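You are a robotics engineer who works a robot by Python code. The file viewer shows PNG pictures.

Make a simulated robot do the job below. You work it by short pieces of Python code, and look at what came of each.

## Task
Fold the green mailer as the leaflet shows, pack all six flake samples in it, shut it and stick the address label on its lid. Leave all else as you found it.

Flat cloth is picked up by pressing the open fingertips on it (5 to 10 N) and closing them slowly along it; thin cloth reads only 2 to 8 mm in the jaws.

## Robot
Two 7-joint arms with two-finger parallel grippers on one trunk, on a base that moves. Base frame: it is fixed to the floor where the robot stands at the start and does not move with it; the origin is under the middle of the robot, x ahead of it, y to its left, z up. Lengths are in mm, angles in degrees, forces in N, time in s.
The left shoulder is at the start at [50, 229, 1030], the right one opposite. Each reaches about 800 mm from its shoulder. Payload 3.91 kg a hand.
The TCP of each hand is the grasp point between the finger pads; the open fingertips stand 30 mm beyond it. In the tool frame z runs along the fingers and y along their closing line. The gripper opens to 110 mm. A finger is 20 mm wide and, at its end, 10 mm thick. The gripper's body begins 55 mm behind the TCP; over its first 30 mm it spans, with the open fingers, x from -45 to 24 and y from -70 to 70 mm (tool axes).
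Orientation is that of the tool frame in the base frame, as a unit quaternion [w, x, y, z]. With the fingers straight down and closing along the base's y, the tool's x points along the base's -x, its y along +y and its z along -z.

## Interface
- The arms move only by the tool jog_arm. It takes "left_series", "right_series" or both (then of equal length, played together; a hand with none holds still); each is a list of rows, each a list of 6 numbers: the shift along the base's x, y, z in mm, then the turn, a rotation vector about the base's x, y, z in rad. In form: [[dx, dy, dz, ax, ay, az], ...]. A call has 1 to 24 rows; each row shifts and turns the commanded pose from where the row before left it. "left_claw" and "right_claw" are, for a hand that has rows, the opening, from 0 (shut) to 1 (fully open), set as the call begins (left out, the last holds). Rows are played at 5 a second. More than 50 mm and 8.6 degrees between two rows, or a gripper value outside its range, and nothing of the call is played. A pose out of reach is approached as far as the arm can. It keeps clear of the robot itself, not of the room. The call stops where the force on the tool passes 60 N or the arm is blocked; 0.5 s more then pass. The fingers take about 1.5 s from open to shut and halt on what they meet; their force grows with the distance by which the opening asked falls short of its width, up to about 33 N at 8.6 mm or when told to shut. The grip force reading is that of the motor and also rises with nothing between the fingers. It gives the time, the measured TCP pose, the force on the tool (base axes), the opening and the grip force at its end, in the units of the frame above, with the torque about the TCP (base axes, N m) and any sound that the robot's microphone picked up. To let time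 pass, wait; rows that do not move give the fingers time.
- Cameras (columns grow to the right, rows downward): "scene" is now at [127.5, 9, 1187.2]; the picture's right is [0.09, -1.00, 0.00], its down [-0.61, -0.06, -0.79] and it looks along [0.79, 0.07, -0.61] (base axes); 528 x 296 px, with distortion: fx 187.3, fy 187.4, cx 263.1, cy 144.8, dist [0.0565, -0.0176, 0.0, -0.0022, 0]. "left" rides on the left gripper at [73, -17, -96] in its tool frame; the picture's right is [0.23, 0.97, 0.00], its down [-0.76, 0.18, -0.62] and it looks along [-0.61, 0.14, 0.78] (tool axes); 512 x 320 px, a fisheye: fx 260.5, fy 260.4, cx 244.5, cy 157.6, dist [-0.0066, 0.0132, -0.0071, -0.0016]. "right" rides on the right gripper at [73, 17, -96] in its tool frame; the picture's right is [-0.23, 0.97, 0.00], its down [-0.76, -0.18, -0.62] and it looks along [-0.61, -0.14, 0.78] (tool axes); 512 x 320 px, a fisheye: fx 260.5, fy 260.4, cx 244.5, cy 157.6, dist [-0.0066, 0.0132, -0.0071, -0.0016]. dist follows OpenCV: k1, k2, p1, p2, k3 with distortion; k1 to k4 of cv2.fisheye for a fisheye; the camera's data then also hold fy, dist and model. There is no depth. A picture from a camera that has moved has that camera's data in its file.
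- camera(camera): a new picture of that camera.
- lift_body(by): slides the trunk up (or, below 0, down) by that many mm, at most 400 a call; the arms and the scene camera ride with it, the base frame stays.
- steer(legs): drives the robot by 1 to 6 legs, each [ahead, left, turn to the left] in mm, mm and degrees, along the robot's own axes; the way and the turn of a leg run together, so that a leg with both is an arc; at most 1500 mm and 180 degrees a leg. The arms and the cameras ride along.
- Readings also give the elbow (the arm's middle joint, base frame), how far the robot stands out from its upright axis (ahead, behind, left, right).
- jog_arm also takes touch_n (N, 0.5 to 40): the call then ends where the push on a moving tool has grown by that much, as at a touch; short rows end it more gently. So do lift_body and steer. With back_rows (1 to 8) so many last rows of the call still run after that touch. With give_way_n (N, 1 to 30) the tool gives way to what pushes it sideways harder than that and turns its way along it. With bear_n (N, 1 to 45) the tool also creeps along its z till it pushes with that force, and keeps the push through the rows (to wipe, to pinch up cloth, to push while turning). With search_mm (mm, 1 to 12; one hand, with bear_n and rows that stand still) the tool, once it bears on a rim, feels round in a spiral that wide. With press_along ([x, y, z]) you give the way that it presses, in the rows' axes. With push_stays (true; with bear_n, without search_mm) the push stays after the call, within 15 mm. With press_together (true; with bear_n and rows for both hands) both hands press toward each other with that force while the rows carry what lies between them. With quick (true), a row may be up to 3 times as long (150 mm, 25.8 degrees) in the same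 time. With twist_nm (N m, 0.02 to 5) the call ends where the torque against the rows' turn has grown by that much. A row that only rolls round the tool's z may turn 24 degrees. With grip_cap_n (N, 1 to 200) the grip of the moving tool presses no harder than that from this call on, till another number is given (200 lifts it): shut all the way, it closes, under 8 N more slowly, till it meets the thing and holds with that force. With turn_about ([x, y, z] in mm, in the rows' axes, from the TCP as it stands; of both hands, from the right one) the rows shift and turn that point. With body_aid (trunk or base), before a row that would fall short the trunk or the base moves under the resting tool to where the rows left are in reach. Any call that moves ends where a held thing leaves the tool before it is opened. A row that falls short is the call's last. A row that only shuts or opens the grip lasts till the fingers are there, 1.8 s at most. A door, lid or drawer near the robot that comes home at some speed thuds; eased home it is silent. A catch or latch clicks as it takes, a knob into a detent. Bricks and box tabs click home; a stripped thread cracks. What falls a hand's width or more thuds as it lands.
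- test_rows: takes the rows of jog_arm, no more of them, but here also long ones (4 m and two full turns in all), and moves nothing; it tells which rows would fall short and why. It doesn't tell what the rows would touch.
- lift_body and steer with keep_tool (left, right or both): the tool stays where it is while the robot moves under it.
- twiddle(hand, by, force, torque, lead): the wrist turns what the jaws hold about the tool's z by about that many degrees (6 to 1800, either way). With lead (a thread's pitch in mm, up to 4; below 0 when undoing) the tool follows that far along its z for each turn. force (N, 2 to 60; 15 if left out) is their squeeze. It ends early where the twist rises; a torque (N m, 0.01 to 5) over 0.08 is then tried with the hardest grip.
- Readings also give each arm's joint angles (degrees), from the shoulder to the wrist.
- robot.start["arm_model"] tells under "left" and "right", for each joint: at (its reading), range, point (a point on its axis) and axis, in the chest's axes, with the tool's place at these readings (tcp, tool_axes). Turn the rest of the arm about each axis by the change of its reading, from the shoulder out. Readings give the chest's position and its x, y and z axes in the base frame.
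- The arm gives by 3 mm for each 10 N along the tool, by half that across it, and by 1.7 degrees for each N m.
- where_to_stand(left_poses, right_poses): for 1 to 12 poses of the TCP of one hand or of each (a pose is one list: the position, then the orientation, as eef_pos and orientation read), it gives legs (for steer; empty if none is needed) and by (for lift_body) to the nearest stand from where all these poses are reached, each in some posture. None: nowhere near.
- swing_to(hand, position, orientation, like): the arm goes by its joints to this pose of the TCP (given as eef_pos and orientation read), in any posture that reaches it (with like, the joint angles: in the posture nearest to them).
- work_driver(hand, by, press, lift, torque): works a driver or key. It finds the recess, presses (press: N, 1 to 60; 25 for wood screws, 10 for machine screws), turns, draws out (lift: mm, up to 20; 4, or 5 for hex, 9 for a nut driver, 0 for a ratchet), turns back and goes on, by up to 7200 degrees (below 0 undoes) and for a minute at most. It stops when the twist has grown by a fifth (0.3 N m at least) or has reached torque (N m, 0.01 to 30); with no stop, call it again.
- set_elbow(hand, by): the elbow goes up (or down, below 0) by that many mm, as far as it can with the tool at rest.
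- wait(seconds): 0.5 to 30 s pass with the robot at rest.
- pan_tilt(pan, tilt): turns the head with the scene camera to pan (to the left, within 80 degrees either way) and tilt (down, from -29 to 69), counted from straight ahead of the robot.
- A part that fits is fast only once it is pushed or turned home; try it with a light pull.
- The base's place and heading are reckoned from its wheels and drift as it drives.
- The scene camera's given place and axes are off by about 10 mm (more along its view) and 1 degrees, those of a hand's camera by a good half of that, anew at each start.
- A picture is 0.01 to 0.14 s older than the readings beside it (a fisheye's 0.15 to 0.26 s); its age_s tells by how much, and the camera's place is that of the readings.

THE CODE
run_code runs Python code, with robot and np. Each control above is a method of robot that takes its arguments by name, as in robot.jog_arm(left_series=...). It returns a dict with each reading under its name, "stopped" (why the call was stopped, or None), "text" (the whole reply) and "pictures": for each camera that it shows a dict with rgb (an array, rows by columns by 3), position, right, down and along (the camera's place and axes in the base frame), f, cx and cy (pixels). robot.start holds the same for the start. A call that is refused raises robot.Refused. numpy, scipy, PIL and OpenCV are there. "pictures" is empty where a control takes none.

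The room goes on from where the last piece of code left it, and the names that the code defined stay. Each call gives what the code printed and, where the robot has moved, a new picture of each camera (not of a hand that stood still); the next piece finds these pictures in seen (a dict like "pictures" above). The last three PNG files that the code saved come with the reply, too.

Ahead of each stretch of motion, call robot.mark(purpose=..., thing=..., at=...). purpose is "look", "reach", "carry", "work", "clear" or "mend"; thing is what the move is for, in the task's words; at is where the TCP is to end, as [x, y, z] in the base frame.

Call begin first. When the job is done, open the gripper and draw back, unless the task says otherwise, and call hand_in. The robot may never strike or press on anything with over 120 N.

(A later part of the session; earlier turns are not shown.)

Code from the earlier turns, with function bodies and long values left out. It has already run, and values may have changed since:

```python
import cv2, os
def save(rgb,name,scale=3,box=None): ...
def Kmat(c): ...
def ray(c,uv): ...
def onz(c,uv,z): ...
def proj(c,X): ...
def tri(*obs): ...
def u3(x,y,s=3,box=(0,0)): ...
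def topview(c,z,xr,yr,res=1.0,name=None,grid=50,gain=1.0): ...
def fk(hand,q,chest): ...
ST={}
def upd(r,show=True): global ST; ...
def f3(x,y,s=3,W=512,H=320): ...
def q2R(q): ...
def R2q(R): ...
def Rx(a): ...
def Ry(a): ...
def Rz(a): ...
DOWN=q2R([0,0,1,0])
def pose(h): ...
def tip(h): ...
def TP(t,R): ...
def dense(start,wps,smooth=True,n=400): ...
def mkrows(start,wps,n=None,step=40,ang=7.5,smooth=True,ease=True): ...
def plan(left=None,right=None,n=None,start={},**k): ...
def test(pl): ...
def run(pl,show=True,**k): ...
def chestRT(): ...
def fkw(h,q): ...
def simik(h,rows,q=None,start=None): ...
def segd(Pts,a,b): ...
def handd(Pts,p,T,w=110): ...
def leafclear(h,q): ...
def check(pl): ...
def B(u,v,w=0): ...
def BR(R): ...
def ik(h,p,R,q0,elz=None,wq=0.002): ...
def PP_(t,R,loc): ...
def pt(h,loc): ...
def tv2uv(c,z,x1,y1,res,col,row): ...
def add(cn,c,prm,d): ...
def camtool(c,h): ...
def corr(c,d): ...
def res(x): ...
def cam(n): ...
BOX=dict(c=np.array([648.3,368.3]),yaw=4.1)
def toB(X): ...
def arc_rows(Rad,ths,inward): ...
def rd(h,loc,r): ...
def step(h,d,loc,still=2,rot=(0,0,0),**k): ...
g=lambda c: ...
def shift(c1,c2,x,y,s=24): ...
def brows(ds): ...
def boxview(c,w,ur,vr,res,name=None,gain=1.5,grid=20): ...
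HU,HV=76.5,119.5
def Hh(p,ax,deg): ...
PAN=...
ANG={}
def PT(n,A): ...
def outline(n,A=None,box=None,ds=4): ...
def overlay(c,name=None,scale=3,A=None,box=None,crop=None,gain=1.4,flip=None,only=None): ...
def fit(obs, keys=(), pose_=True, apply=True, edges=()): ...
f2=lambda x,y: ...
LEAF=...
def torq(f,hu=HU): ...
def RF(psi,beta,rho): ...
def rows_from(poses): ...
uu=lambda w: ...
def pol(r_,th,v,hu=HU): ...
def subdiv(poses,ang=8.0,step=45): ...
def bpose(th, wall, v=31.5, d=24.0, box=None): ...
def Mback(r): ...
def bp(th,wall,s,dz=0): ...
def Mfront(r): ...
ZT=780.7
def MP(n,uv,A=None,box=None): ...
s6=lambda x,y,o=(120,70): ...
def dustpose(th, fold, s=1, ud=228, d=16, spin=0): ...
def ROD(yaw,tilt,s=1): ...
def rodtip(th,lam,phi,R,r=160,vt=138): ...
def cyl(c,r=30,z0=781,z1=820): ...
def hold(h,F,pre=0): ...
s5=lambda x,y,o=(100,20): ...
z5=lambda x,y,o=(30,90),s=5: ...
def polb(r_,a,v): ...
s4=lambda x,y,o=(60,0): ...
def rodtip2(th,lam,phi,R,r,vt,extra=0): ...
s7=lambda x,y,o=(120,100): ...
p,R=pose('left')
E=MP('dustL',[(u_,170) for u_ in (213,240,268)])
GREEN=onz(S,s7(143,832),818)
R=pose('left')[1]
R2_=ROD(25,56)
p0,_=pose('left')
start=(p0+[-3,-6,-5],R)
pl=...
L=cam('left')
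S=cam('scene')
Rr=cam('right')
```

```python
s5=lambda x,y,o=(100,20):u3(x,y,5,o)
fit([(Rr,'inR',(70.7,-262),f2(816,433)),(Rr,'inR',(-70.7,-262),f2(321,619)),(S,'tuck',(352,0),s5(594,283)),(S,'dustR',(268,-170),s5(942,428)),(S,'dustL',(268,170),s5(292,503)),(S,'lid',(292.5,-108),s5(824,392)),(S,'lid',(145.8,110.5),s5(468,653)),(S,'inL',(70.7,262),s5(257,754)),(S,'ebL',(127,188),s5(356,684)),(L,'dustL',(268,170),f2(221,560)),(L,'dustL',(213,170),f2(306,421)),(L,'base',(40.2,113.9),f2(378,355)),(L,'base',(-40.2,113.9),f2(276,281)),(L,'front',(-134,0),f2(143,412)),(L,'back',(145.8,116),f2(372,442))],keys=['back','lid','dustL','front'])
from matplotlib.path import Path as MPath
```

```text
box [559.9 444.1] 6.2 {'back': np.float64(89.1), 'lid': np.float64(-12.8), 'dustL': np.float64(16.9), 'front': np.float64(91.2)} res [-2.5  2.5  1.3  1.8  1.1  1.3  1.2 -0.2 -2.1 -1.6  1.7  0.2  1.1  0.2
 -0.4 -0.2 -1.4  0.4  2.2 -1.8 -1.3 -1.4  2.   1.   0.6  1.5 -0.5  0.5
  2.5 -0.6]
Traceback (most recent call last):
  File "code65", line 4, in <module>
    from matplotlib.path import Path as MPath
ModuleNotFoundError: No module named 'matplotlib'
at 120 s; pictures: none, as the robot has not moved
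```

```python
def panel_pts(n,ds=4):
    P_=np.array(PAN[n][3],'float32');lo,hi=P_.min(0),P_.max(0)
    G=np.array([(a,b) for a in np.arange(lo[0],hi[0],ds) for b in np.arange(lo[1],hi[1],ds)])
    G=G[[cv2.pointPolygonTest(P_,(float(a),float(b)),False)>=0 for a,b in G]]
    Q=np.vstack([P_,P_[:1]]);E=[a+(b-a)*t for a,b in zip(Q[:-1],Q[1:]) for t in np.linspace(0,1,int(np.linalg.norm(b-a)/2)+2)]
    return np.vstack([G,E])
PPTS={n:panel_pts(n) for n in PAN if not n.startswith('slot')}
def parts(h,w):
    s=-1 if h=='left' else 1;a=w/2
    return {'tip+':((-10,a,5),(10,a+10,30)),'tip-':((-10,-a-10,5),(10,-a,30)),'fin+':((-10,a,-55),(10,a+16,5)),'fin-':((-10,-a-16,-55),(10,-a,5)),
     'body':((-27,-70,-120),(25,70,-55)),'bump':((-47,-35,-125),(-20,35,-58)),'cam':((40,s*20-22,-150),(103,s*20+22,-88)),'wrist':((-48,-48,-240),(48,48,-120))}
def boxd(Q,lo,hi):
    d=np.maximum(np.array(lo)-Q,Q-np.array(hi));return np.where((d>0).any(1),np.linalg.norm(np.maximum(d,0),axis=1),d.max(1))
OBST={}
def clear(h,ps,w,A=None,lim=8,skip=()):
    p,R=ps;T=R.as_matrix();out=[]
    clouds={n:MP(n,PPTS[n],A) for n in PPTS if n not in skip};clouds.update(OBST)
    for pn,(lo,hi) in parts(h,w).items():
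        for n,X in clouds.items():
            d=boxd((X-p)@T,lo,hi).min()-(1.5 if n in PPTS else 0)
            if d<lim: out.append(f'{pn}/{n}:{d:.0f}')
        cs=np.array([[x,y,z] for x in (lo[0],hi[0]) for y in (lo[1],hi[1]) for z in (lo[2],hi[2])])@T.T+p
        if cs[:,2].min()-ZT<lim: out.append(f'{pn}/table:{cs[:,2].min()-ZT:.0f}')
    return out
TUBS={'green':[441.5,660],'blue':[417.4,549.4],'yellow':[798,717],'white':[945,748],'brown':[841,87],'red':[898,-73]}
OBST={k:cyl(v) for k,v in TUBS.items()};OBST['leaf']=LEAF
OBST['nbr']=np.array([[x,y,830] for x in range(360,1000,10) for y in range(800,900,10)])
def eartip(a,end,s,R,rad=56,w=34,w0=0):
    # fingertip position at which the closed fingers touch the ear folded by a (end=+1 back, -1 front)
    n=('eb' if end>0 else 'ef')+('L' if s>0 else 'R');A=dict(ANG);A[n]=a
    T=PT(n,A);nrm=Rz(BOX['yaw']).apply(-T[:3,2]);c=MP(n,(end*(HU+w),s*(116+rad)),A)
    X=MP(n,PPTS[n],A);M=R.as_matrix()
    for b in np.arange(70,-20,-0.5):
        p=c+nrm*b-R.apply([0,0,30]);Q=(X-p)@M
        if min(boxd(Q,*parts('left',w0)[k]).min() for k in ('tip+','tip-','fin+','fin-'))<1.5: break
    return c+nrm*b,A
for yw,ti in [(10,45),(25,45),(35,45)]:
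    R=ROD(yw,ti);print(yw,ti)
    for a in (0,20,45,70,95,120,142):
        t,A=eartip(a,1,1,R,rad=52,w=26);print('  ',a,toB(t).round(0),clear('left',TP(t,R),0,A))
```

```text
10 45
   0 [ 98. 168.  27.] ['tip+/ebL:6', 'fin+/ebL:-0']
   20 [ 73. 170.  28.] ['tip+/ebL:3', 'fin+/ebL:-0']
   45 [ 49. 162.  28.] ['tip+/ebL:-0', 'tip-/ebL:8', 'fin+/ebL:4']
   70 [ 32. 144.  29.] ['tip+/ebL:-0', 'tip-/ebL:4']
   95 [ 24. 119.  29.] ['tip+/ebL:-0', 'tip-/ebL:0']
   120 [27. 99. 29.] ['tip+/ebL:2', 'tip-/ebL:-0', 'body/dustL:-2']
   142 [35. 82. 28.] ['tip+/ebL:6', 'tip-/ebL:-0', 'body/dustL:-14']
25 45
   0 [106. 168.  27.] ['fin+/ebL:-0']
   20 [ 77. 172.  28.] ['tip+/ebL:6', 'fin+/ebL:-0']
   45 [ 49. 162.  28.] ['tip+/ebL:1', 'fin+/ebL:-0']
   70 [ 32. 145.  29.] ['tip+/ebL:-0', 'tip-/ebL:6', 'fin+/ebL:7']
   95 [ 24. 121.  29.] ['tip+/ebL:-0', 'tip-/ebL:2', 'body/efL:3']
   120 [28. 97. 29.] ['tip+/ebL:1', 'tip-/ebL:-0', 'body/efL:5']
   142 [37. 81. 28.] ['tip+/ebL:3', 'tip-/ebL:-0', 'body/dustL:-4']
35 45
   0 [112. 168.  27.] ['fin+/ebL:-0']
   20 [ 81. 173.  28.] ['tip+/ebL:6', 'fin+/ebL:-0']
   45 [ 51. 163.  28.] ['tip+/ebL:3', 'fin+/ebL:-0']
   70 [ 33. 146.  29.] ['tip+/ebL:-0', 'tip-/ebL:8', 'fin+/ebL:4', 'body/efL:7']
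   95 [ 24. 122.  29.] ['tip+/ebL:-0', 'tip-/ebL:4', 'body/efL:2']
   120 [28. 97. 29.] ['tip+/ebL:-0', 'tip-/ebL:0', 'body/front:3', 'body/efL:0']
   142 [37. 81. 28.] ['tip+/ebL:2', 'tip-/ebL:-0', 'body/front:6', 'body/dustL:5']
at 120 s; pictures: none, as the robot has not moved
```

```python
ANG['dustL']=22
def earpath(end,s,h,spec,w=22,rad=53):
    out=[]
    for a,R in spec:
        t,A=eartip(a,end,s,R,rad=rad,w=w);out.append(TP(t,R));print('  ',a,toB(t).round(0),[c for c in clear(h,out[-1],0,A) if not (c[:3] in('tip','fin') and c.split('/')[1][:1]=='e')])
    return out
eb=earpath(1,1,'left',[(-8,ROD(15,46)),(10,ROD(18,45)),(32,ROD(24,43)),(55,ROD(31,40)),(78,ROD(38,37)),(100,ROD(45,34)),(120,ROD(52,32)),(134,ROD(56,30)),(140,ROD(58,30))])
ANG['ebL']=88
ef=earpath(-1,1,'left',[(-6,ROD(10,6)),(12,ROD(8,6)),(34,ROD(6,6)),(56,ROD(4,6)),(78,ROD(2,6)),(100,ROD(0,5)),(120,ROD(0,4)),(134,ROD(0,3)),(140,ROD(0,3))])
ANG['ebL']=0
pl=plan(left=[TP(B(120,195,75),ROD(20,50)),eb[0]]);pl['left_series']+=rows_from(subdiv(eb));check(pl)
```

```text
-8 [111. 165.  23.] []
   10 [ 88. 172.  24.] []
   32 [ 62. 169.  24.] []
   55 [ 41. 157.  24.] []
   78 [ 28. 139.  25.] []
   100 [ 22. 120.  25.] []
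   120 [ 25. 100.  25.] []
   134 [31. 87. 25.] []
   140 [34. 82. 24.] []
   -6 [-98. 167.  24.] []
   12 [-83. 172.  24.] []
   34 [-61. 169.  23.] []
   56 [-40. 158.  23.] []
   78 [-27. 139.  23.] []
   100 [-22. 119.  23.] []
   120 [-22. 103.  23.] []
   134 [-25.  92.  23.] []
   140 [-27.  88.  23.] []
left q_end [  52.   60.  -83.  125. -144.   59.   50.] maxerr 0.0 elbow [ 358.  842. 1058.] leaflet clear (arm,hand) [458 365]
12 rows: every row is in reach
at 120 s; pictures: scene
```

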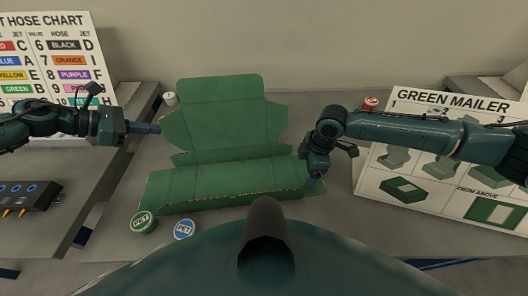

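```python
robot.mark(purpose="work",thing="green mailer (fold the back left corner ear in)",at=eb[-1][0].round().tolist())
ret=[eb[-1],eb[-1],TP(B(26,98,28),ROD(52,30)),TP(B(18,124,42),ROD(45,27)),TP(B(5,148,70),ROD(35,22))]
pl['left_series']+=rows_from(subdiv(ret,8.4))
r=run(pl)
L=cam('left');S=cam('scene')
ANG.update(ebL=88)
overlay(S,'a.png',5,crop=(100,20,360,240));overlay(L,'b.png',2);
```

```text
t 124.0 stopped None
  left [537.6, 599.6, 875.9] [0.077, 0.895, -0.403, 0.174] F [-0.2, 0.9, 0.7] w 0.1 g 25.8 q [58.8, 75.1, -80.1, 128.3, -111.9, 57.4, 7.3] el [310.0, 881.2, 1115.9]
  right [586.7, 225.8, 814.0] [0.045, -0.698, 0.714, 0.042] F [-1.4, -4.4, 20.7] w 93.9 g 0.1 q [66.1, 39.6, -89.5, 102.6, 71.6, -73.4, -25.0] el [443.9, -54.6, 1061.8]
  base [168.8, 360.7, -0.7] chest [166.0, 357.6, 1163.6]
  >> right_still pressing with: 22
  >> left joints allow a turn about the tool's z of: [180.0, -160.0]
at 124 s; pictures: scene, left, a.png, b.png
```

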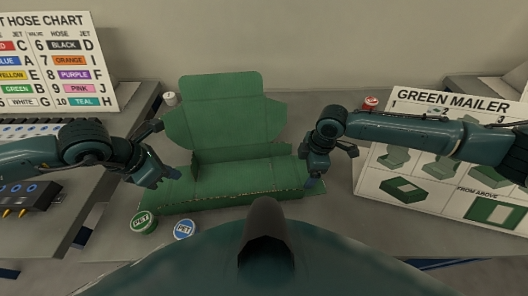

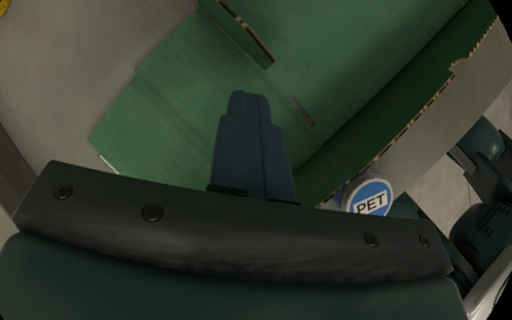

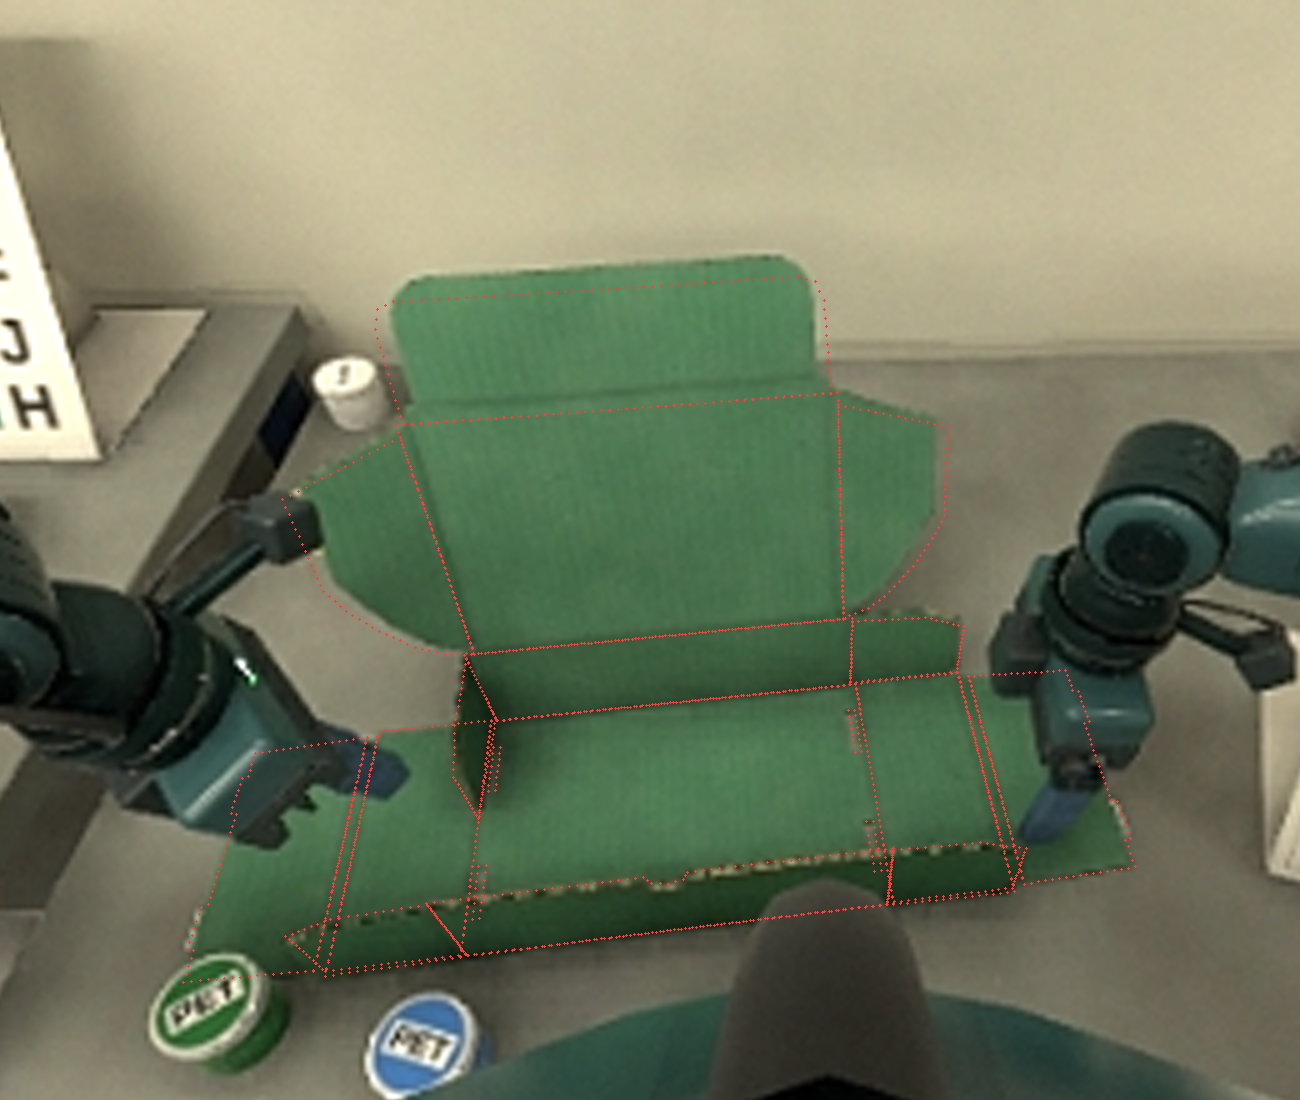

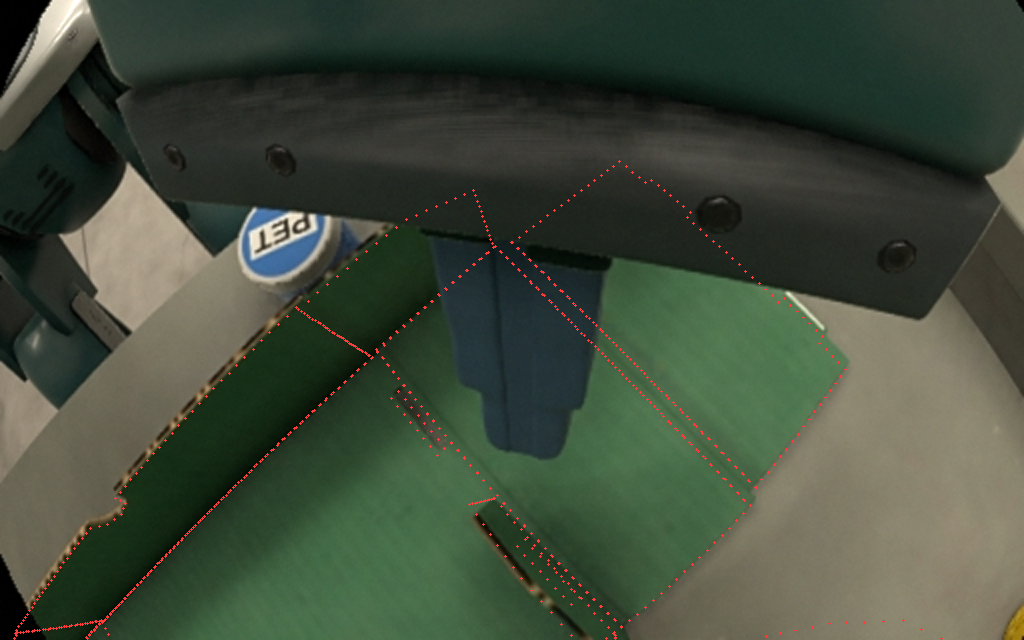

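```python
ANG.update(back=87,lid=-14)
ap=[TP(B(-45,166,88),ROD(22,12)),TP(B(-96,167,84),ROD(12,7)),TP(B(-99,167,50),ROD(10,6)),ef[0]]
for a_ in ap: print(clear('left',a_,0))
pl=plan(left=ap,step=32)
ret=[ef[-1],ef[-1],TP(B(-21,103,28),ROD(0,3)),TP(B(-14,126,45),ROD(0,3)),TP(B(-20,132,82),ROD(0,3))]
pl['left_series']+=rows_from(subdiv(ef))+rows_from(subdiv(ret));check(pl)
robot.mark(purpose="work",thing="green mailer (fold the front left corner ear in)",at=ef[-1][0].round().tolist())
r=run(pl)
L=cam('left');S=cam('scene')
ANG.update(efL=88)
overlay(S,'a.png',5,crop=(100,20,360,240));overlay(L,'b.png',2);
```

```text
[]
[]
[]
['fin-/efL:5']
left q_end [  68.   61.  -82.  125. -104.   84.  -20.] maxerr 0.0 elbow [ 377.  846. 1103.] leaflet clear (arm,hand) [423 351]
19 rows: every row is in reach
t 128.3 stopped None
  left [525.3, 576.8, 895.9] [0.017, 0.744, -0.668, 0.021] F [0.4, 0.0, -0.2] w 0.1 g 25.6 q [70.3, 61.2, -83.4, 125.4, -102.9, 83.9, -19.4] el [378.3, 846.4, 1105.9]
  right [588.4, 225.3, 814.0] [0.045, -0.694, 0.717, 0.043] F [0.3, -4.4, 22.2] w 93.8 g 0.1 q [66.3, 39.6, -89.2, 102.7, 71.9, -73.7, -24.4] el [444.0, -55.1, 1056.9]
  base [168.8, 360.7, -0.7] chest [166.1, 357.8, 1159.9]
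  >> right_still pressing with: 22
  >> left joints allow a turn about the tool's z of: [150.0, -190.0]
at 128 s; pictures: scene, left, a.png, b.png
```

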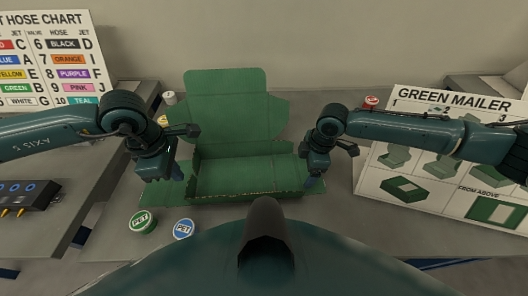

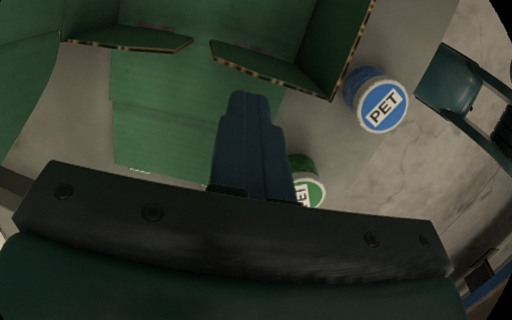

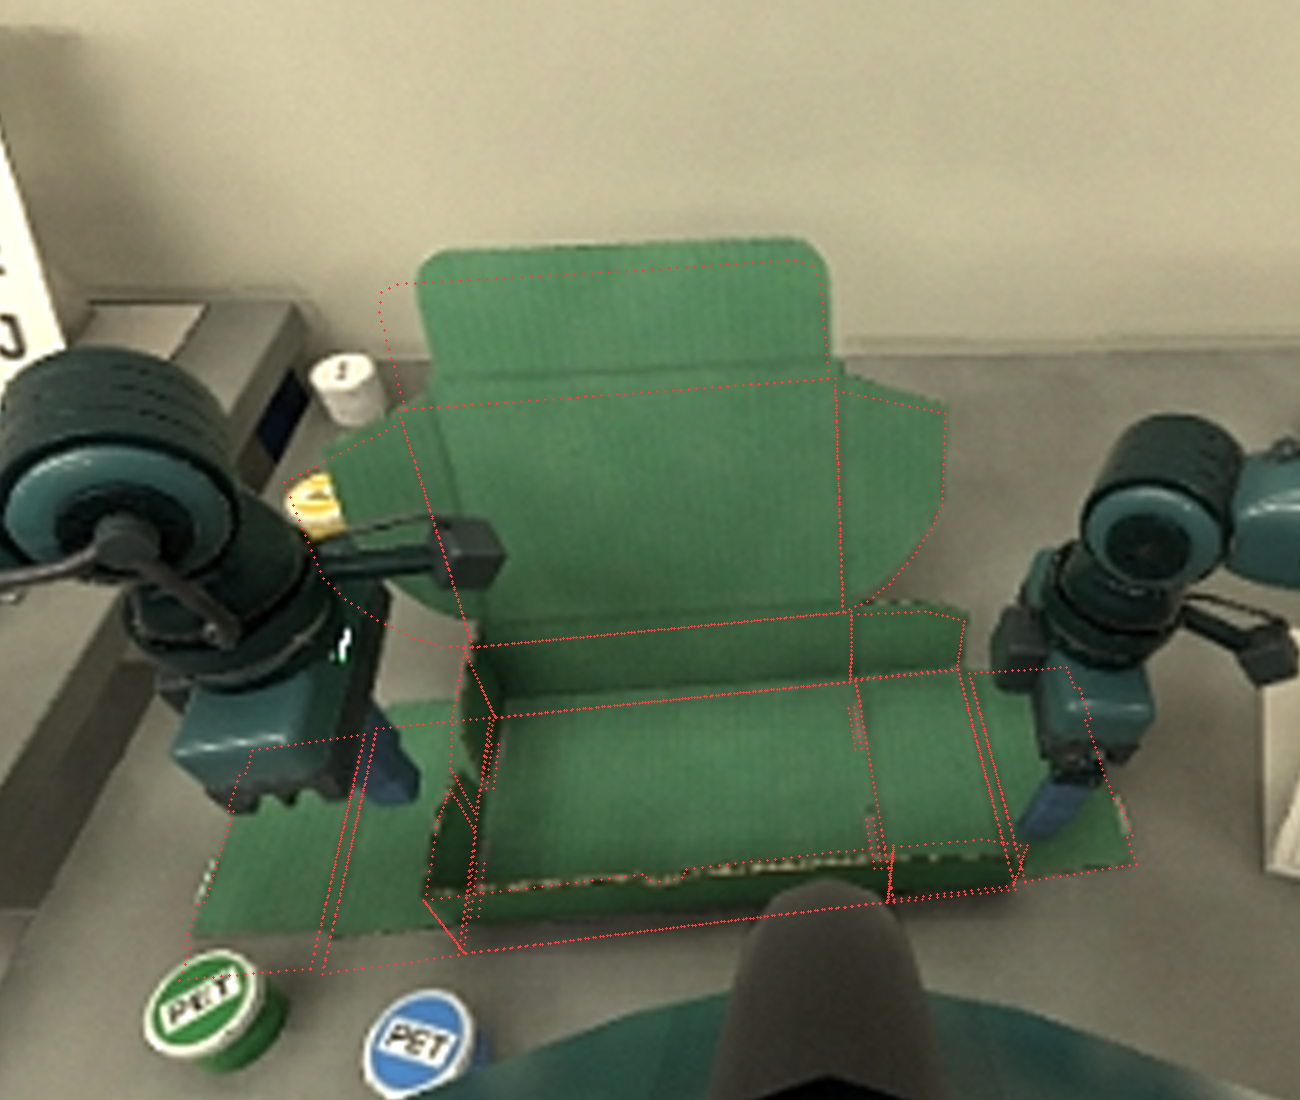

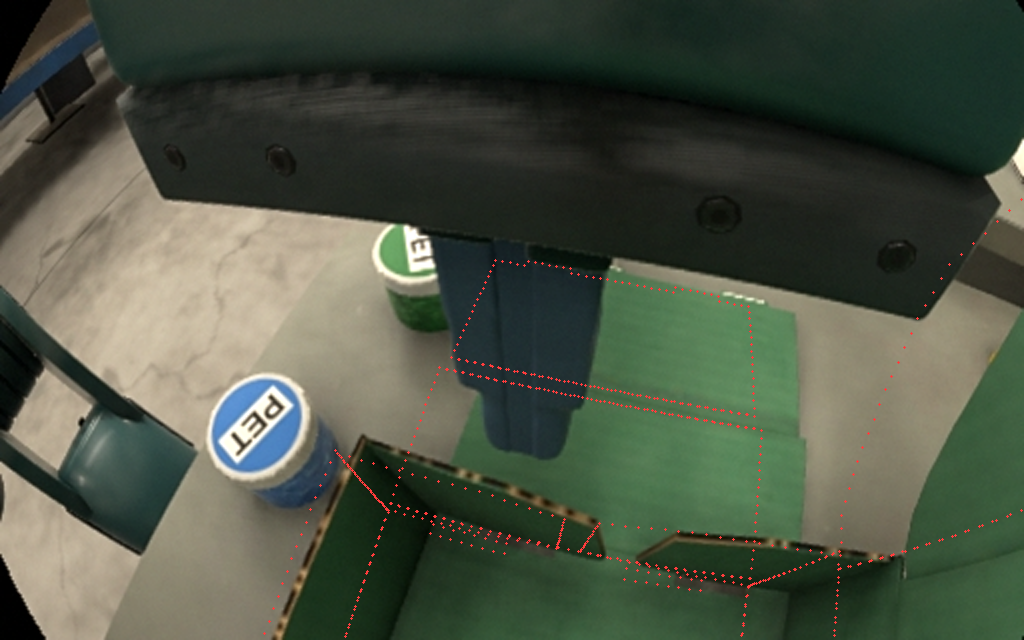

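```python
z5=lambda x,y,o,s=5:(511-u3(x,y,s,o)[0],319-u3(x,y,s,o)[1])
Rr=cam('right')
fit([(S,'tuck',(352,0),s5(617,243)),(S,'dustR',(268,-170),s5(946,408)),(S,'lid',(292.5,-108),s5(835,361)),(S,'lid',(292.5,108),s5(433,380)),(S,'inL',(-70.7,262),s5(196,933)),(S,'inR',(-70.7,-262),s5(1133,868)),(S,'front',(-134,0),s5(664,884)),
 (L,'front',(-144.8,116),f2(362,439)),(L,'base',(-75,115),f2(430,518)),(L,'base',(75,115),f2(789,592)),(L,'inL',(70.7,262),f2(796,312)),(L,'back',(145.8,116),f2(903,557)),(L,'ebL',(139.5,162),f2(680,537)),(L,'ebL',(127,188),f2(639,558)),(L,'efL',(-128,188),f2(598,527))],keys=['back','lid','front','ebL','efL'])
overlay(L,'b.png',5,crop=(120,180,470,320),gain=1.7);
```

```text
box [574.5 448. ] 3.7 {'back': np.float64(95.5), 'lid': np.float64(-34.9), 'front': np.float64(80.9), 'ebL': np.float64(93.0), 'efL': np.float64(92.9)} res [  0.3   2.5  -1.   -0.8  -1.    0.7  -0.6   0.6  -2.2  -0.1  -1.7  -1.9
  -1.7  -2.   -1.   -1.2  -4.    1.5   1.2  -1.1   2.1  -2.3  19.4   0.7
 -19.1  -7.1   4.    4.2   1.4   0.5]
at 128 s; pictures: b.png
```

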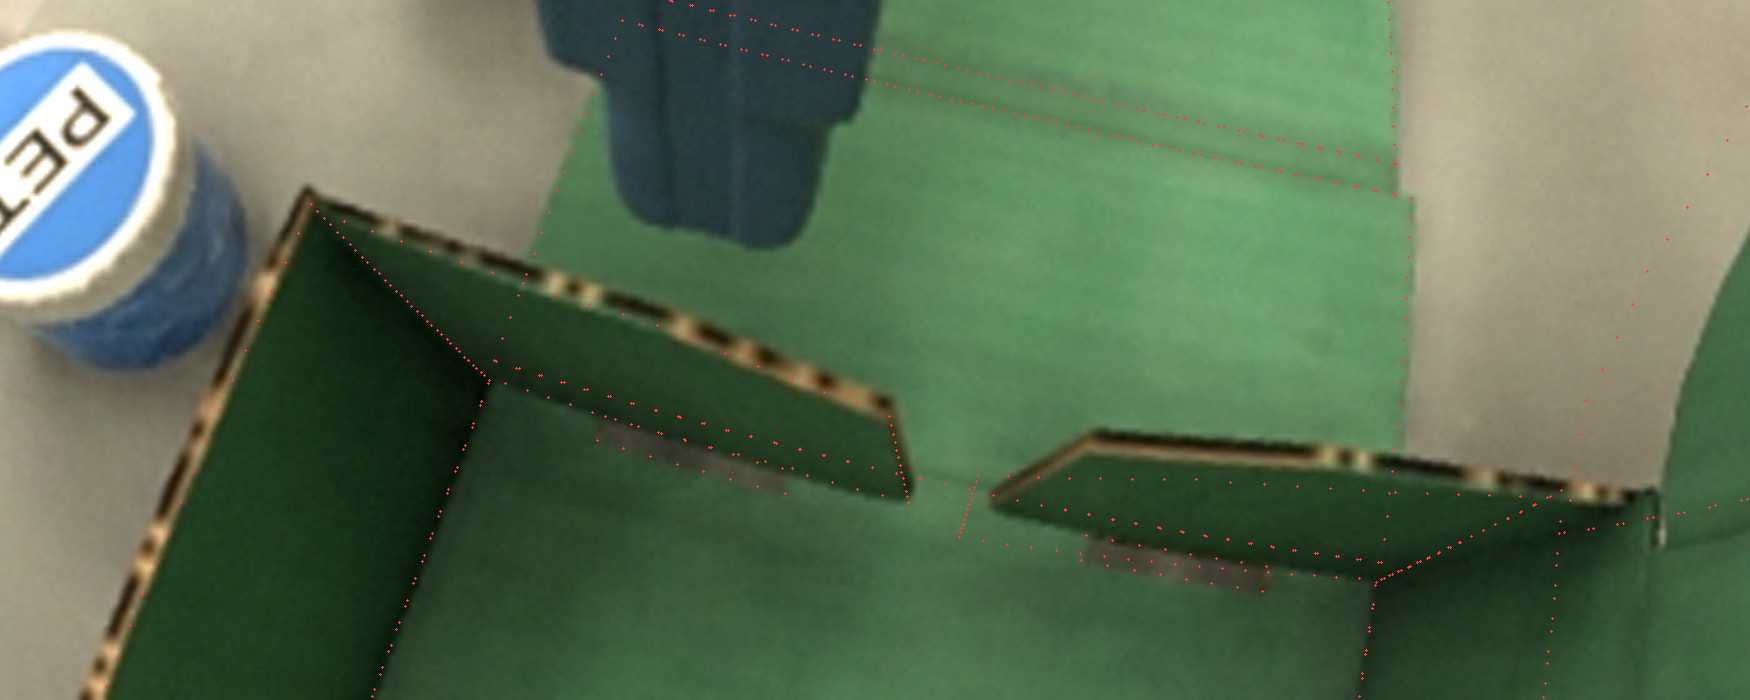

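```python
o=(120,180)
ANG.update(back=85,lid=-14)
fit([(S,'tuck',(352,0),s5(617,243)),(S,'dustR',(268,-170),s5(946,408)),(S,'lid',(292.5,-108),s5(835,361)),(S,'lid',(292.5,108),s5(433,380)),(S,'inL',(-70.7,262),s5(196,933)),(S,'inR',(-70.7,-262),s5(1133,868)),(S,'front',(-134,0),s5(664,884)),
 (L,'front',(-144.8,116),z5(312,198,o)),(L,'base',(-75,115),z5(490,382,o)),(L,'base',(75,115),z5(1380,583,o)),(L,'inL',(70.7,262),f2(796,312)),(L,'back',(145.8,116),z5(1650,498,o)),(L,'ebL',(127,188),z5(1095,445,o)),(L,'ebL',(79,188),z5(995,500,o)),(L,'efL',(-128,188),z5(890,410,o)),(L,'efL',(-79.5,188),z5(910,495,o)),(L,'base',(40.2,113.9),z5(1177,565,o)),(L,'base',(-40.2,113.9),z5(692,458,o))],keys=['back','lid','front','ebL','efL'])
for n,s in (('efL',-1),('ebL',1)): print(n,toB(MP(n,[(s*79,188),(s*127,188),(s*140,162),(s*143,116)])).round(1).tolist())
```

```text
box [574.  448.1] 3.3 {'back': np.float64(83.4), 'lid': np.float64(-13.3), 'front': np.float64(80.3), 'ebL': np.float64(90.3), 'efL': np.float64(92.5)} res [-0.7  0.8 -0.1 -2.1 -0.4 -0.5 -2.1 -1.  -2.3 -0.6 -1.7 -1.1 -2.1 -1.6
  0.1 -0.  -1.8 -0.6  2.2 -1.1  0.9 -2.8 -1.  -1.   0.4  0.7  2.1 -0.3
  0.2  0.4 -0.3 -0.4 -0.   0.1 -1.1  1. ]
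efL [[-6.0, 112.8, 16.4], [-14.1, 112.8, 63.7], [-41.9, 114.0, 72.1], [-87.7, 116.0, 67.4]]
ebL [[5.3, 115.6, 12.5], [10.8, 115.6, 60.2], [38.1, 115.7, 70.2], [84.1, 116.0, 67.9]]
at 128 s; pictures: none, as the robot has not moved
```

```python
def RR(yaw,tilt,spin): return BR(Rz(-yaw)*Rx(tilt)*Rz(spin)*DOWN)
ANG['dustL']=20
for yw,ti,sp in [(30,35,90),(45,38,90),(45,38,60),(55,42,90),(55,42,55),(45,38,30),(60,45,60)]:
    R=RR(yw,ti,sp);t,A=eartip(-5,1,-1,R,rad=58,w=22);ps=TP(t,R)
    q,e=ik('right',*ps,ST['right_joint angles'],1090)
    print(yw,ti,sp,toB(t).round(0),q.round(0),round(e),leafclear('right',q),clear('right',ps,0,A,lim=10))
```

```text
30 35 90 [ 118. -171.   19.] [  75.   36. -102.   87.   88.  -35.  -16.] 0 (7, 27) ['fin+/ebR:-0', 'bump/dustR:8']
45 38 90 [ 129. -170.   18.] [  75.   36. -105.   92.   64.  -31.   20.] 0 (20, 32) ['fin+/ebR:-0', 'bump/dustR:1']
45 38 60 [ 124. -170.   18.] [  75.   37. -104.   93.   62.  -31.   51.] 0 (22, 50) ['fin+/ebR:-0', 'fin-/ebR:6', 'body/dustR:5', 'bump/dustR:5']
55 42 90 [ 137. -169.   17.] [  76.   35. -108.   94.   42.  -31.   49.] 0 (30, 49) ['fin+/ebR:-0', 'bump/dustR:-2']
55 42 55 [ 129. -170.   18.] [  76.   37. -108.   97.   40.  -32.   86.] 0 (33, 62) ['tip-/table:9', 'fin+/ebR:-0', 'fin-/ebR:2', 'body/dustR:1']
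45 38 30 [ 119. -171.   19.] [  75.   38. -104.   95.   61.  -32.   82.] 0 (24, 38) ['tip-/ebR:10', 'fin+/ebR:0', 'fin-/ebR:-0', 'body/dustR:-7']
60 45 60 [ 136. -169.   17.] [  76.   35. -110.   97.   28.  -33.   96.] 0 (37, 70) ['tip-/table:7', 'fin+/ebR:-0', 'fin-/ebR:2', 'body/dustR:-1', 'bump/dustR:8']
at 128 s; pictures: none, as the robot has not moved
```

```python
LH=BR(Ry(-8)*DOWN)
lw=[TP(B(-12,120,92),BR(Rz(70)*DOWN)),TP(B(-2,60,80),BR(Ry(-6)*Rz(22)*DOWN)),TP(B(0,52,45),LH),TP(B(0,52,12),LH)]
print([clear('left',a_,60) for a_ in lw])
plL=plan(left=lw);check(plL)
ebr=earpath(1,-1,'right',[(-7,RR(42,38,66)),(10,RR(44,37,68)),(32,RR(46,35,72)),(55,RR(48,32,76)),(78,RR(50,29,80)),(100,RR(52,27,84)),(120,RR(54,26,88)),(134,RR(55,25,90)),(139,RR(55,25,90))],w=24,rad=55)
ANG['ebR']=90
efr=earpath(-1,-1,'right',[(-6,RR(30,8,100)),(12,RR(25,8,100)),(34,RR(20,8,100)),(56,RR(15,8,100)),(78,RR(10,8,100)),(100,RR(5,8,95)),(120,RR(0,7,90)),(133,RR(0,6,90)),(138,RR(0,6,90))],w=19)
ANG['ebR']=0
p0,R0_=pose('right')
ap=[(p0+[0,0,22],R0_),TP(B(50,-228,40),RR(22,24,78)),TP(B(112,-205,32),RR(40,36,68)),ebr[0]]
print([clear('right',a_,20) for a_ in ap])
plR=plan(right=ap,start={'right':(p0+[0,0,-5],R0_)});plR['right_series']+=rows_from(subdiv(ebr));check(plR)
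```

```text
[[], [], [], ['tip+/base:7', 'tip-/base:7']]
left q_end [  71.   42.  -97.  114. -119.   77.  -99.] maxerr 0.001 elbow [ 449.  777. 1078.] leaflet clear (arm,hand) [378 331]
15 rows: every row is in reach
   -7 [ 127. -166.   20.] ['body/dustR:5', 'bump/dustR:-2']
   10 [ 105. -176.   23.] []
   32 [  72. -176.   26.] []
   55 [  44. -162.   30.] []
   78 [  28. -140.   31.] []
   100 [  23. -120.   32.] []
   120 [ 26. -99.  32.] []
   134 [ 33. -85.  31.] []
   139 [ 36. -81.  31.] []
   -6 [-109. -166.   16.] []
   12 [ -91. -173.   19.] []
   34 [ -67. -171.   23.] []
   56 [ -45. -159.   26.] []
   78 [ -31. -140.   29.] []
   100 [ -26. -119.   30.] []
   120 [ -28. -101.   29.] []
   133 [-31. -91.  29.] []
   138 [-34. -86.  28.] []
[[], [], ['fin+/ebR:8'], ['fin+/ebR:1', 'body/dustR:5', 'bump/dustR:-2']]
right q_end [ 60.  24. -83. 105.  46. -73.  43.] maxerr 0.0 elbow [ 468.   20. 1017.] leaflet clear (arm,hand) [6 0]
20 rows: every row is in reach
at 128 s; pictures: scene
```

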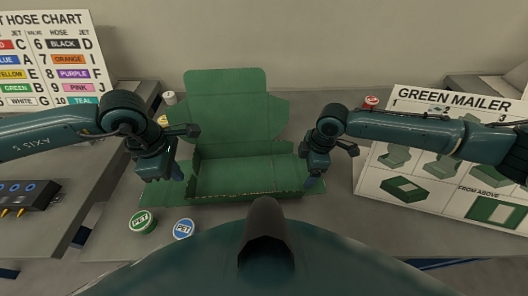

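```python
def leafclear(h,q):
    pts,tcp,T,ax=fkw(h,q);Q=(LEAF-tcp)@T
    return round(min(segd(LEAF,pts[1],pts[3])-58,segd(LEAF,pts[3],pts[3]*.6+pts[5]*.4)-50,segd(LEAF,pts[3],pts[5])-40)),round(min(boxd(Q,*b).min() for b in parts(h,60).values()))
ebr=earpath(1,-1,'right',[(-3,RR(42,38,66)),(12,RR(44,37,68)),(32,RR(46,35,72)),(55,RR(48,32,76)),(78,RR(50,29,80)),(100,RR(52,27,84)),(120,RR(54,26,88)),(134,RR(55,25,90)),(139,RR(55,25,90))],w=22,rad=57)
ebr[0]=TP(toB(ebr[0][0]+ebr[0][1].apply([0,0,30]))*0+B(123,-171,19),ebr[0][1])
ap=[(p0+[0,2,20],R0_),TP(B(35,-208,34),RR(45,20,105)),TP(B(85,-206,26),RR(48,32,84)),TP(B(120,-196,21),RR(45,37,72)),ebr[0]]
print([clear('right',a_,0) for a_ in ap])
plR=plan(right=ap,start={'right':(p0+[0,0,-5],R0_)});na=len(plR['right_series']);plR['right_series']+=rows_from(subdiv(ebr));check(plR)
for q,e in simik('right',plR['right_series']): print(leafclear('right',q),fkw('right',q)[0][3].round(0),end='; ')
```

```text
-3 [ 122. -171.   19.] ['bump/dustR:2']
   12 [ 102. -179.   21.] []
   32 [  70. -178.   25.] []
   55 [  42. -163.   28.] []
   78 [  26. -141.   30.] []
   100 [  21. -119.   30.] []
   120 [ 24. -98.  30.] []
   134 [ 30. -85.  29.] []
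   139 [ 34. -80.  29.] []
[[], [], ['tip+/ebR:6'], [], ['fin+/ebR:4', 'bump/dustR:2']]
right q_end [ 59.  23. -82. 105.  44. -74.  43.] maxerr 0.0 elbow [ 465.   22. 1011.] leaflet clear (arm,hand) [26 29]
20 rows: every row is in reach
(74, 33) [ 445.  -58. 1067.]; (79, 36) [ 441.  -64. 1069.]; (80, 38) [ 436.  -68. 1067.]; (80, 42) [ 432.  -72. 1064.]; (79, 45) [ 428.  -74. 1061.]; (75, 47) [ 423.  -77. 1056.]; (68, 48) [ 419.  -79. 1051.]; (60, 46) [ 415.  -79. 1045.]; (51, 40) [ 413.  -77. 1038.]; (34, 30) [ 416.  -69. 1031.]; (26, 29) [ 421.  -58. 1022.]; (31, 41) [ 427.  -47. 1016.]; (42, 47) [ 416.  -61. 1019.]; (64, 64) [ 408.  -70. 1021.]; (89, 84) [ 413.  -65. 1019.]; (97, 112) [ 426.  -46. 1015.]; (90, 140) [ 441.  -23. 1012.]; (84, 164) [ 4.54e+02 -1.00e+00  1.01e+03]; (81, 180) [ 463.   16. 1011.]; (81, 185) [ 465.   22. 1011.];
at 128 s; pictures: scene
```

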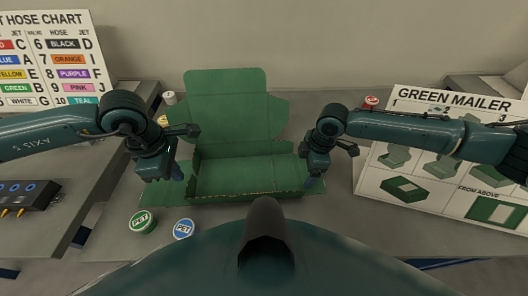

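```python
pl=plan(left=lw,right=ap[:-1],start={'right':(p0+[0,0,-5],R0_)});test(pl)
robot.mark(purpose="reach",thing="green mailer (left hand: floor; right hand: back right corner ear)",at=ebr[0][0].round().tolist())
run(pl,left_claw=0.54,right_claw=0.0)
print(leafclear('right',ST['right_joint angles']))
hold('left',22)
L=cam('left');S=cam('scene');Rr=cam('right')
overlay(S,'a.png',5,crop=(130,20,420,240));overlay(Rr,'b.png',2);
```

```text
15 rows: every row is in reach
t 132.4 stopped None
  left [571.7, 499.5, 822.5] [0.071, -0.029, 0.997, 0.005] F [-0.3, -0.6, 0.4] w 59.2 g 0.1 q [71.5, 41.4, -97.1, 113.3, -119.2, 77.0, -99.5] el [452.8, 777.1, 1079.9]
  right [690.9, 248.5, 819.9] [0.268, -0.247, 0.915, 0.173] F [0.3, 0.4, 0.4] w 0.0 g 25.4 q [53.6, 40.5, -74.7, 95.0, 58.8, -45.9, 23.4] el [417.3, -61.4, 1015.5]
  base [168.8, 360.7, -0.6] chest [168.0, 358.0, 1161.0]
  >> left joints allow a turn about the tool's z of: [80.0, -310.0]
  >> right joints allow a turn about the tool's z of: [190.0, -270.0]
(25, 27)
left pt [ 3.11 51.09  4.2 ] F(box) [ 0.8 -0.3  0.9] stop
left pt [ 3.11 50.77  3.72] F(box) [-2.3  3.5 14.4] 
[-3.3, 5.1, 22.9] [-0.02, 0.21, -0.04]
at 135 s; pictures: scene, right, left, a.png, b.png
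```

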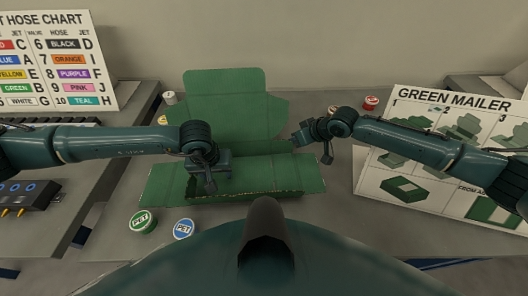

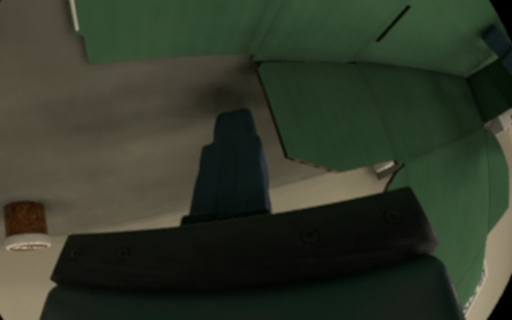

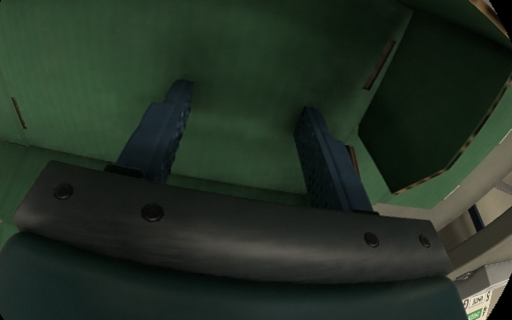

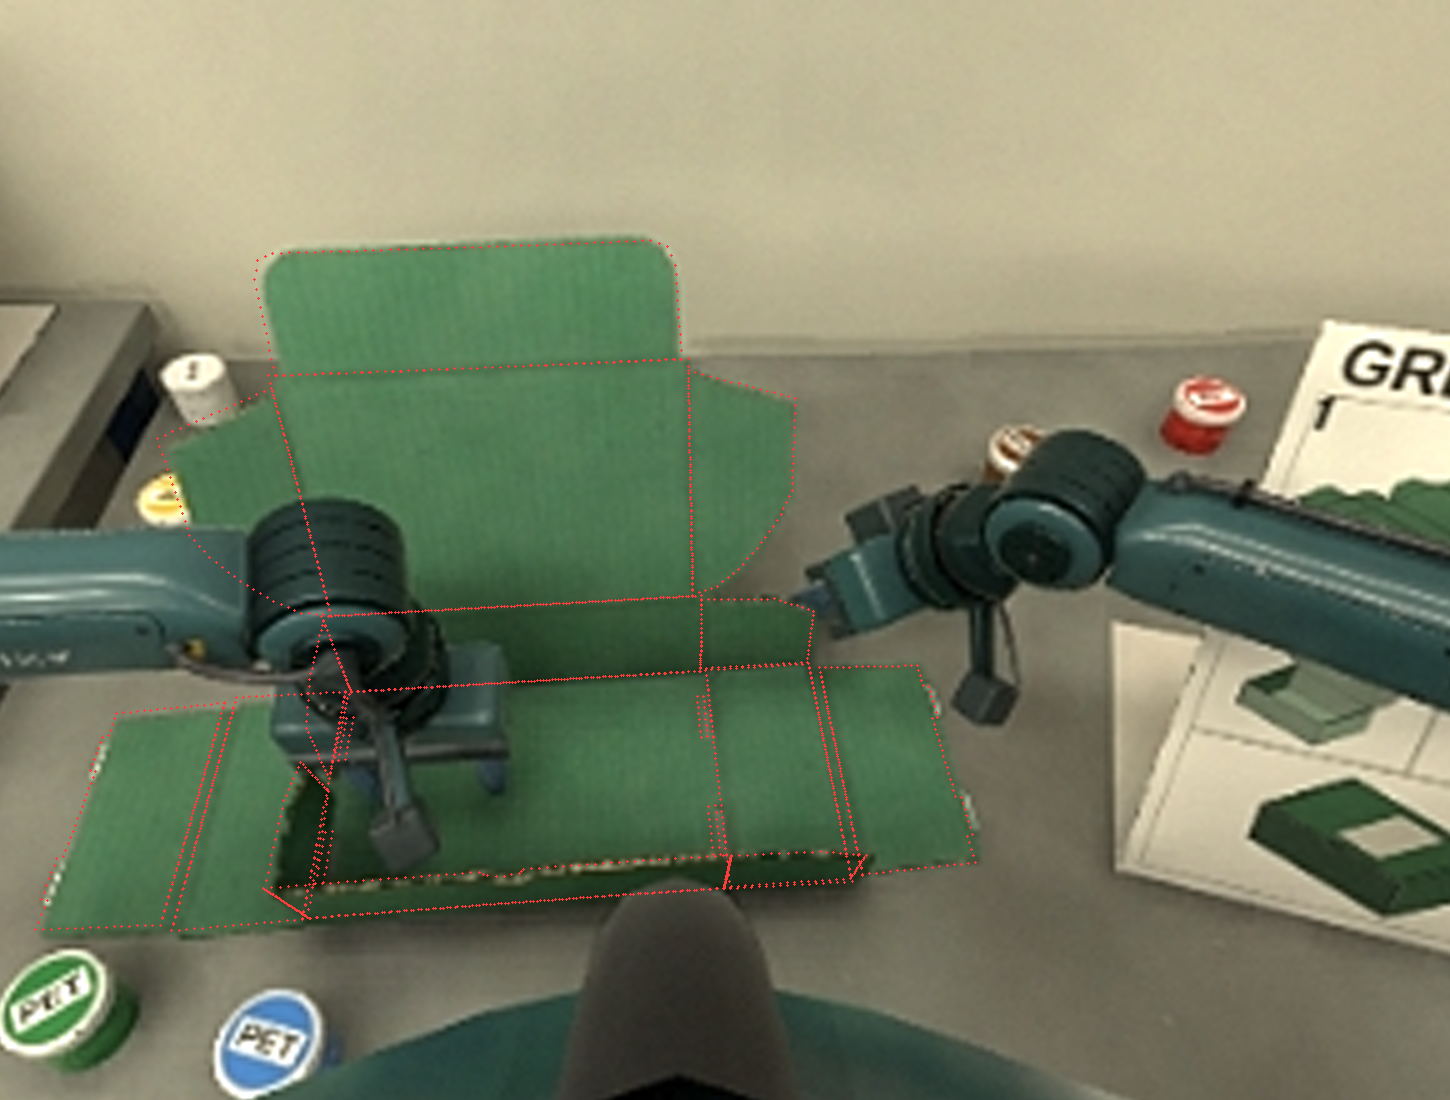

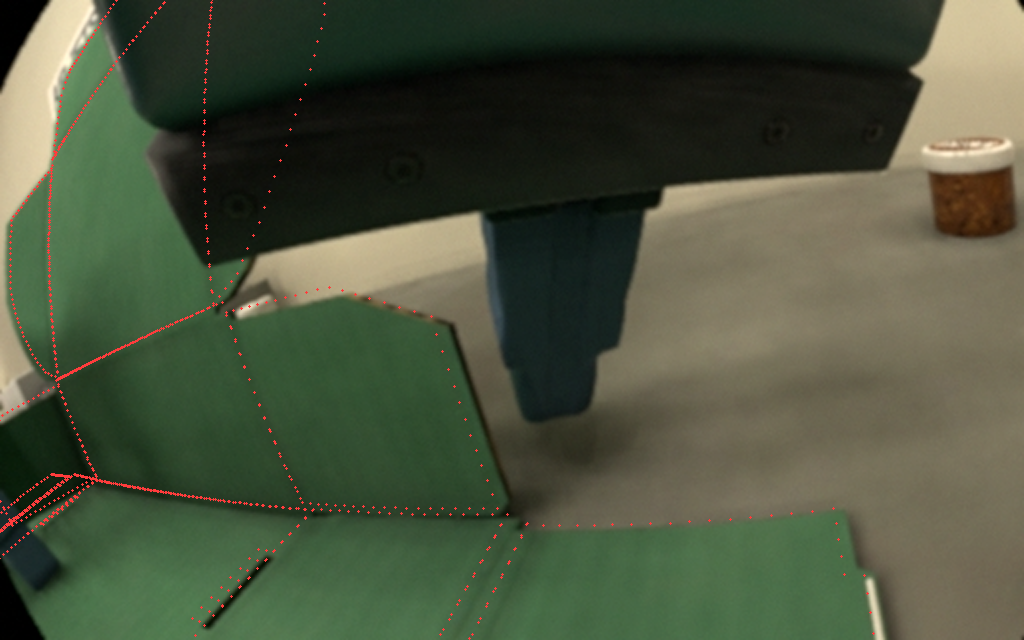

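```python
sh=lambda L_,d=(0,-2.5,0):[(p+np.array(d),R) for p,R in L_]
ret=[ebr[-1],ebr[-1],TP(B(25,-97,33),RR(52,24,90)),TP(B(17,-126,45),RR(48,20,92)),TP(B(2,-148,72),RR(42,15,96))]
rows=rows_from(subdiv([pose('right')]+sh(ebr)+sh(ret[1:])));check({'right_series':rows})
robot.mark(purpose="work",thing="green mailer (fold the back right corner ear in)",at=ebr[-1][0].round().tolist())
r=run({'right_series':rows},show=False);rd('right',[0,0,30],r)
ANG['ebR']=90
S=cam('scene');Rr=cam('right')
overlay(S,'a.png',5,crop=(130,20,420,240));overlay(Rr,'b.png',2);
```

```text
right q_end [ 66.  34. -81. 113.  64. -80.  19.] maxerr 0.0 elbow [ 459.  -33. 1054.] leaflet clear (arm,hand) [28 37]
14 rows: every row is in reach
right pt [   5.22 -153.57   69.73] F(box) [-0.2 -0.1 -0.1]
at 139 s; pictures: scene, right, a.png, b.png
```

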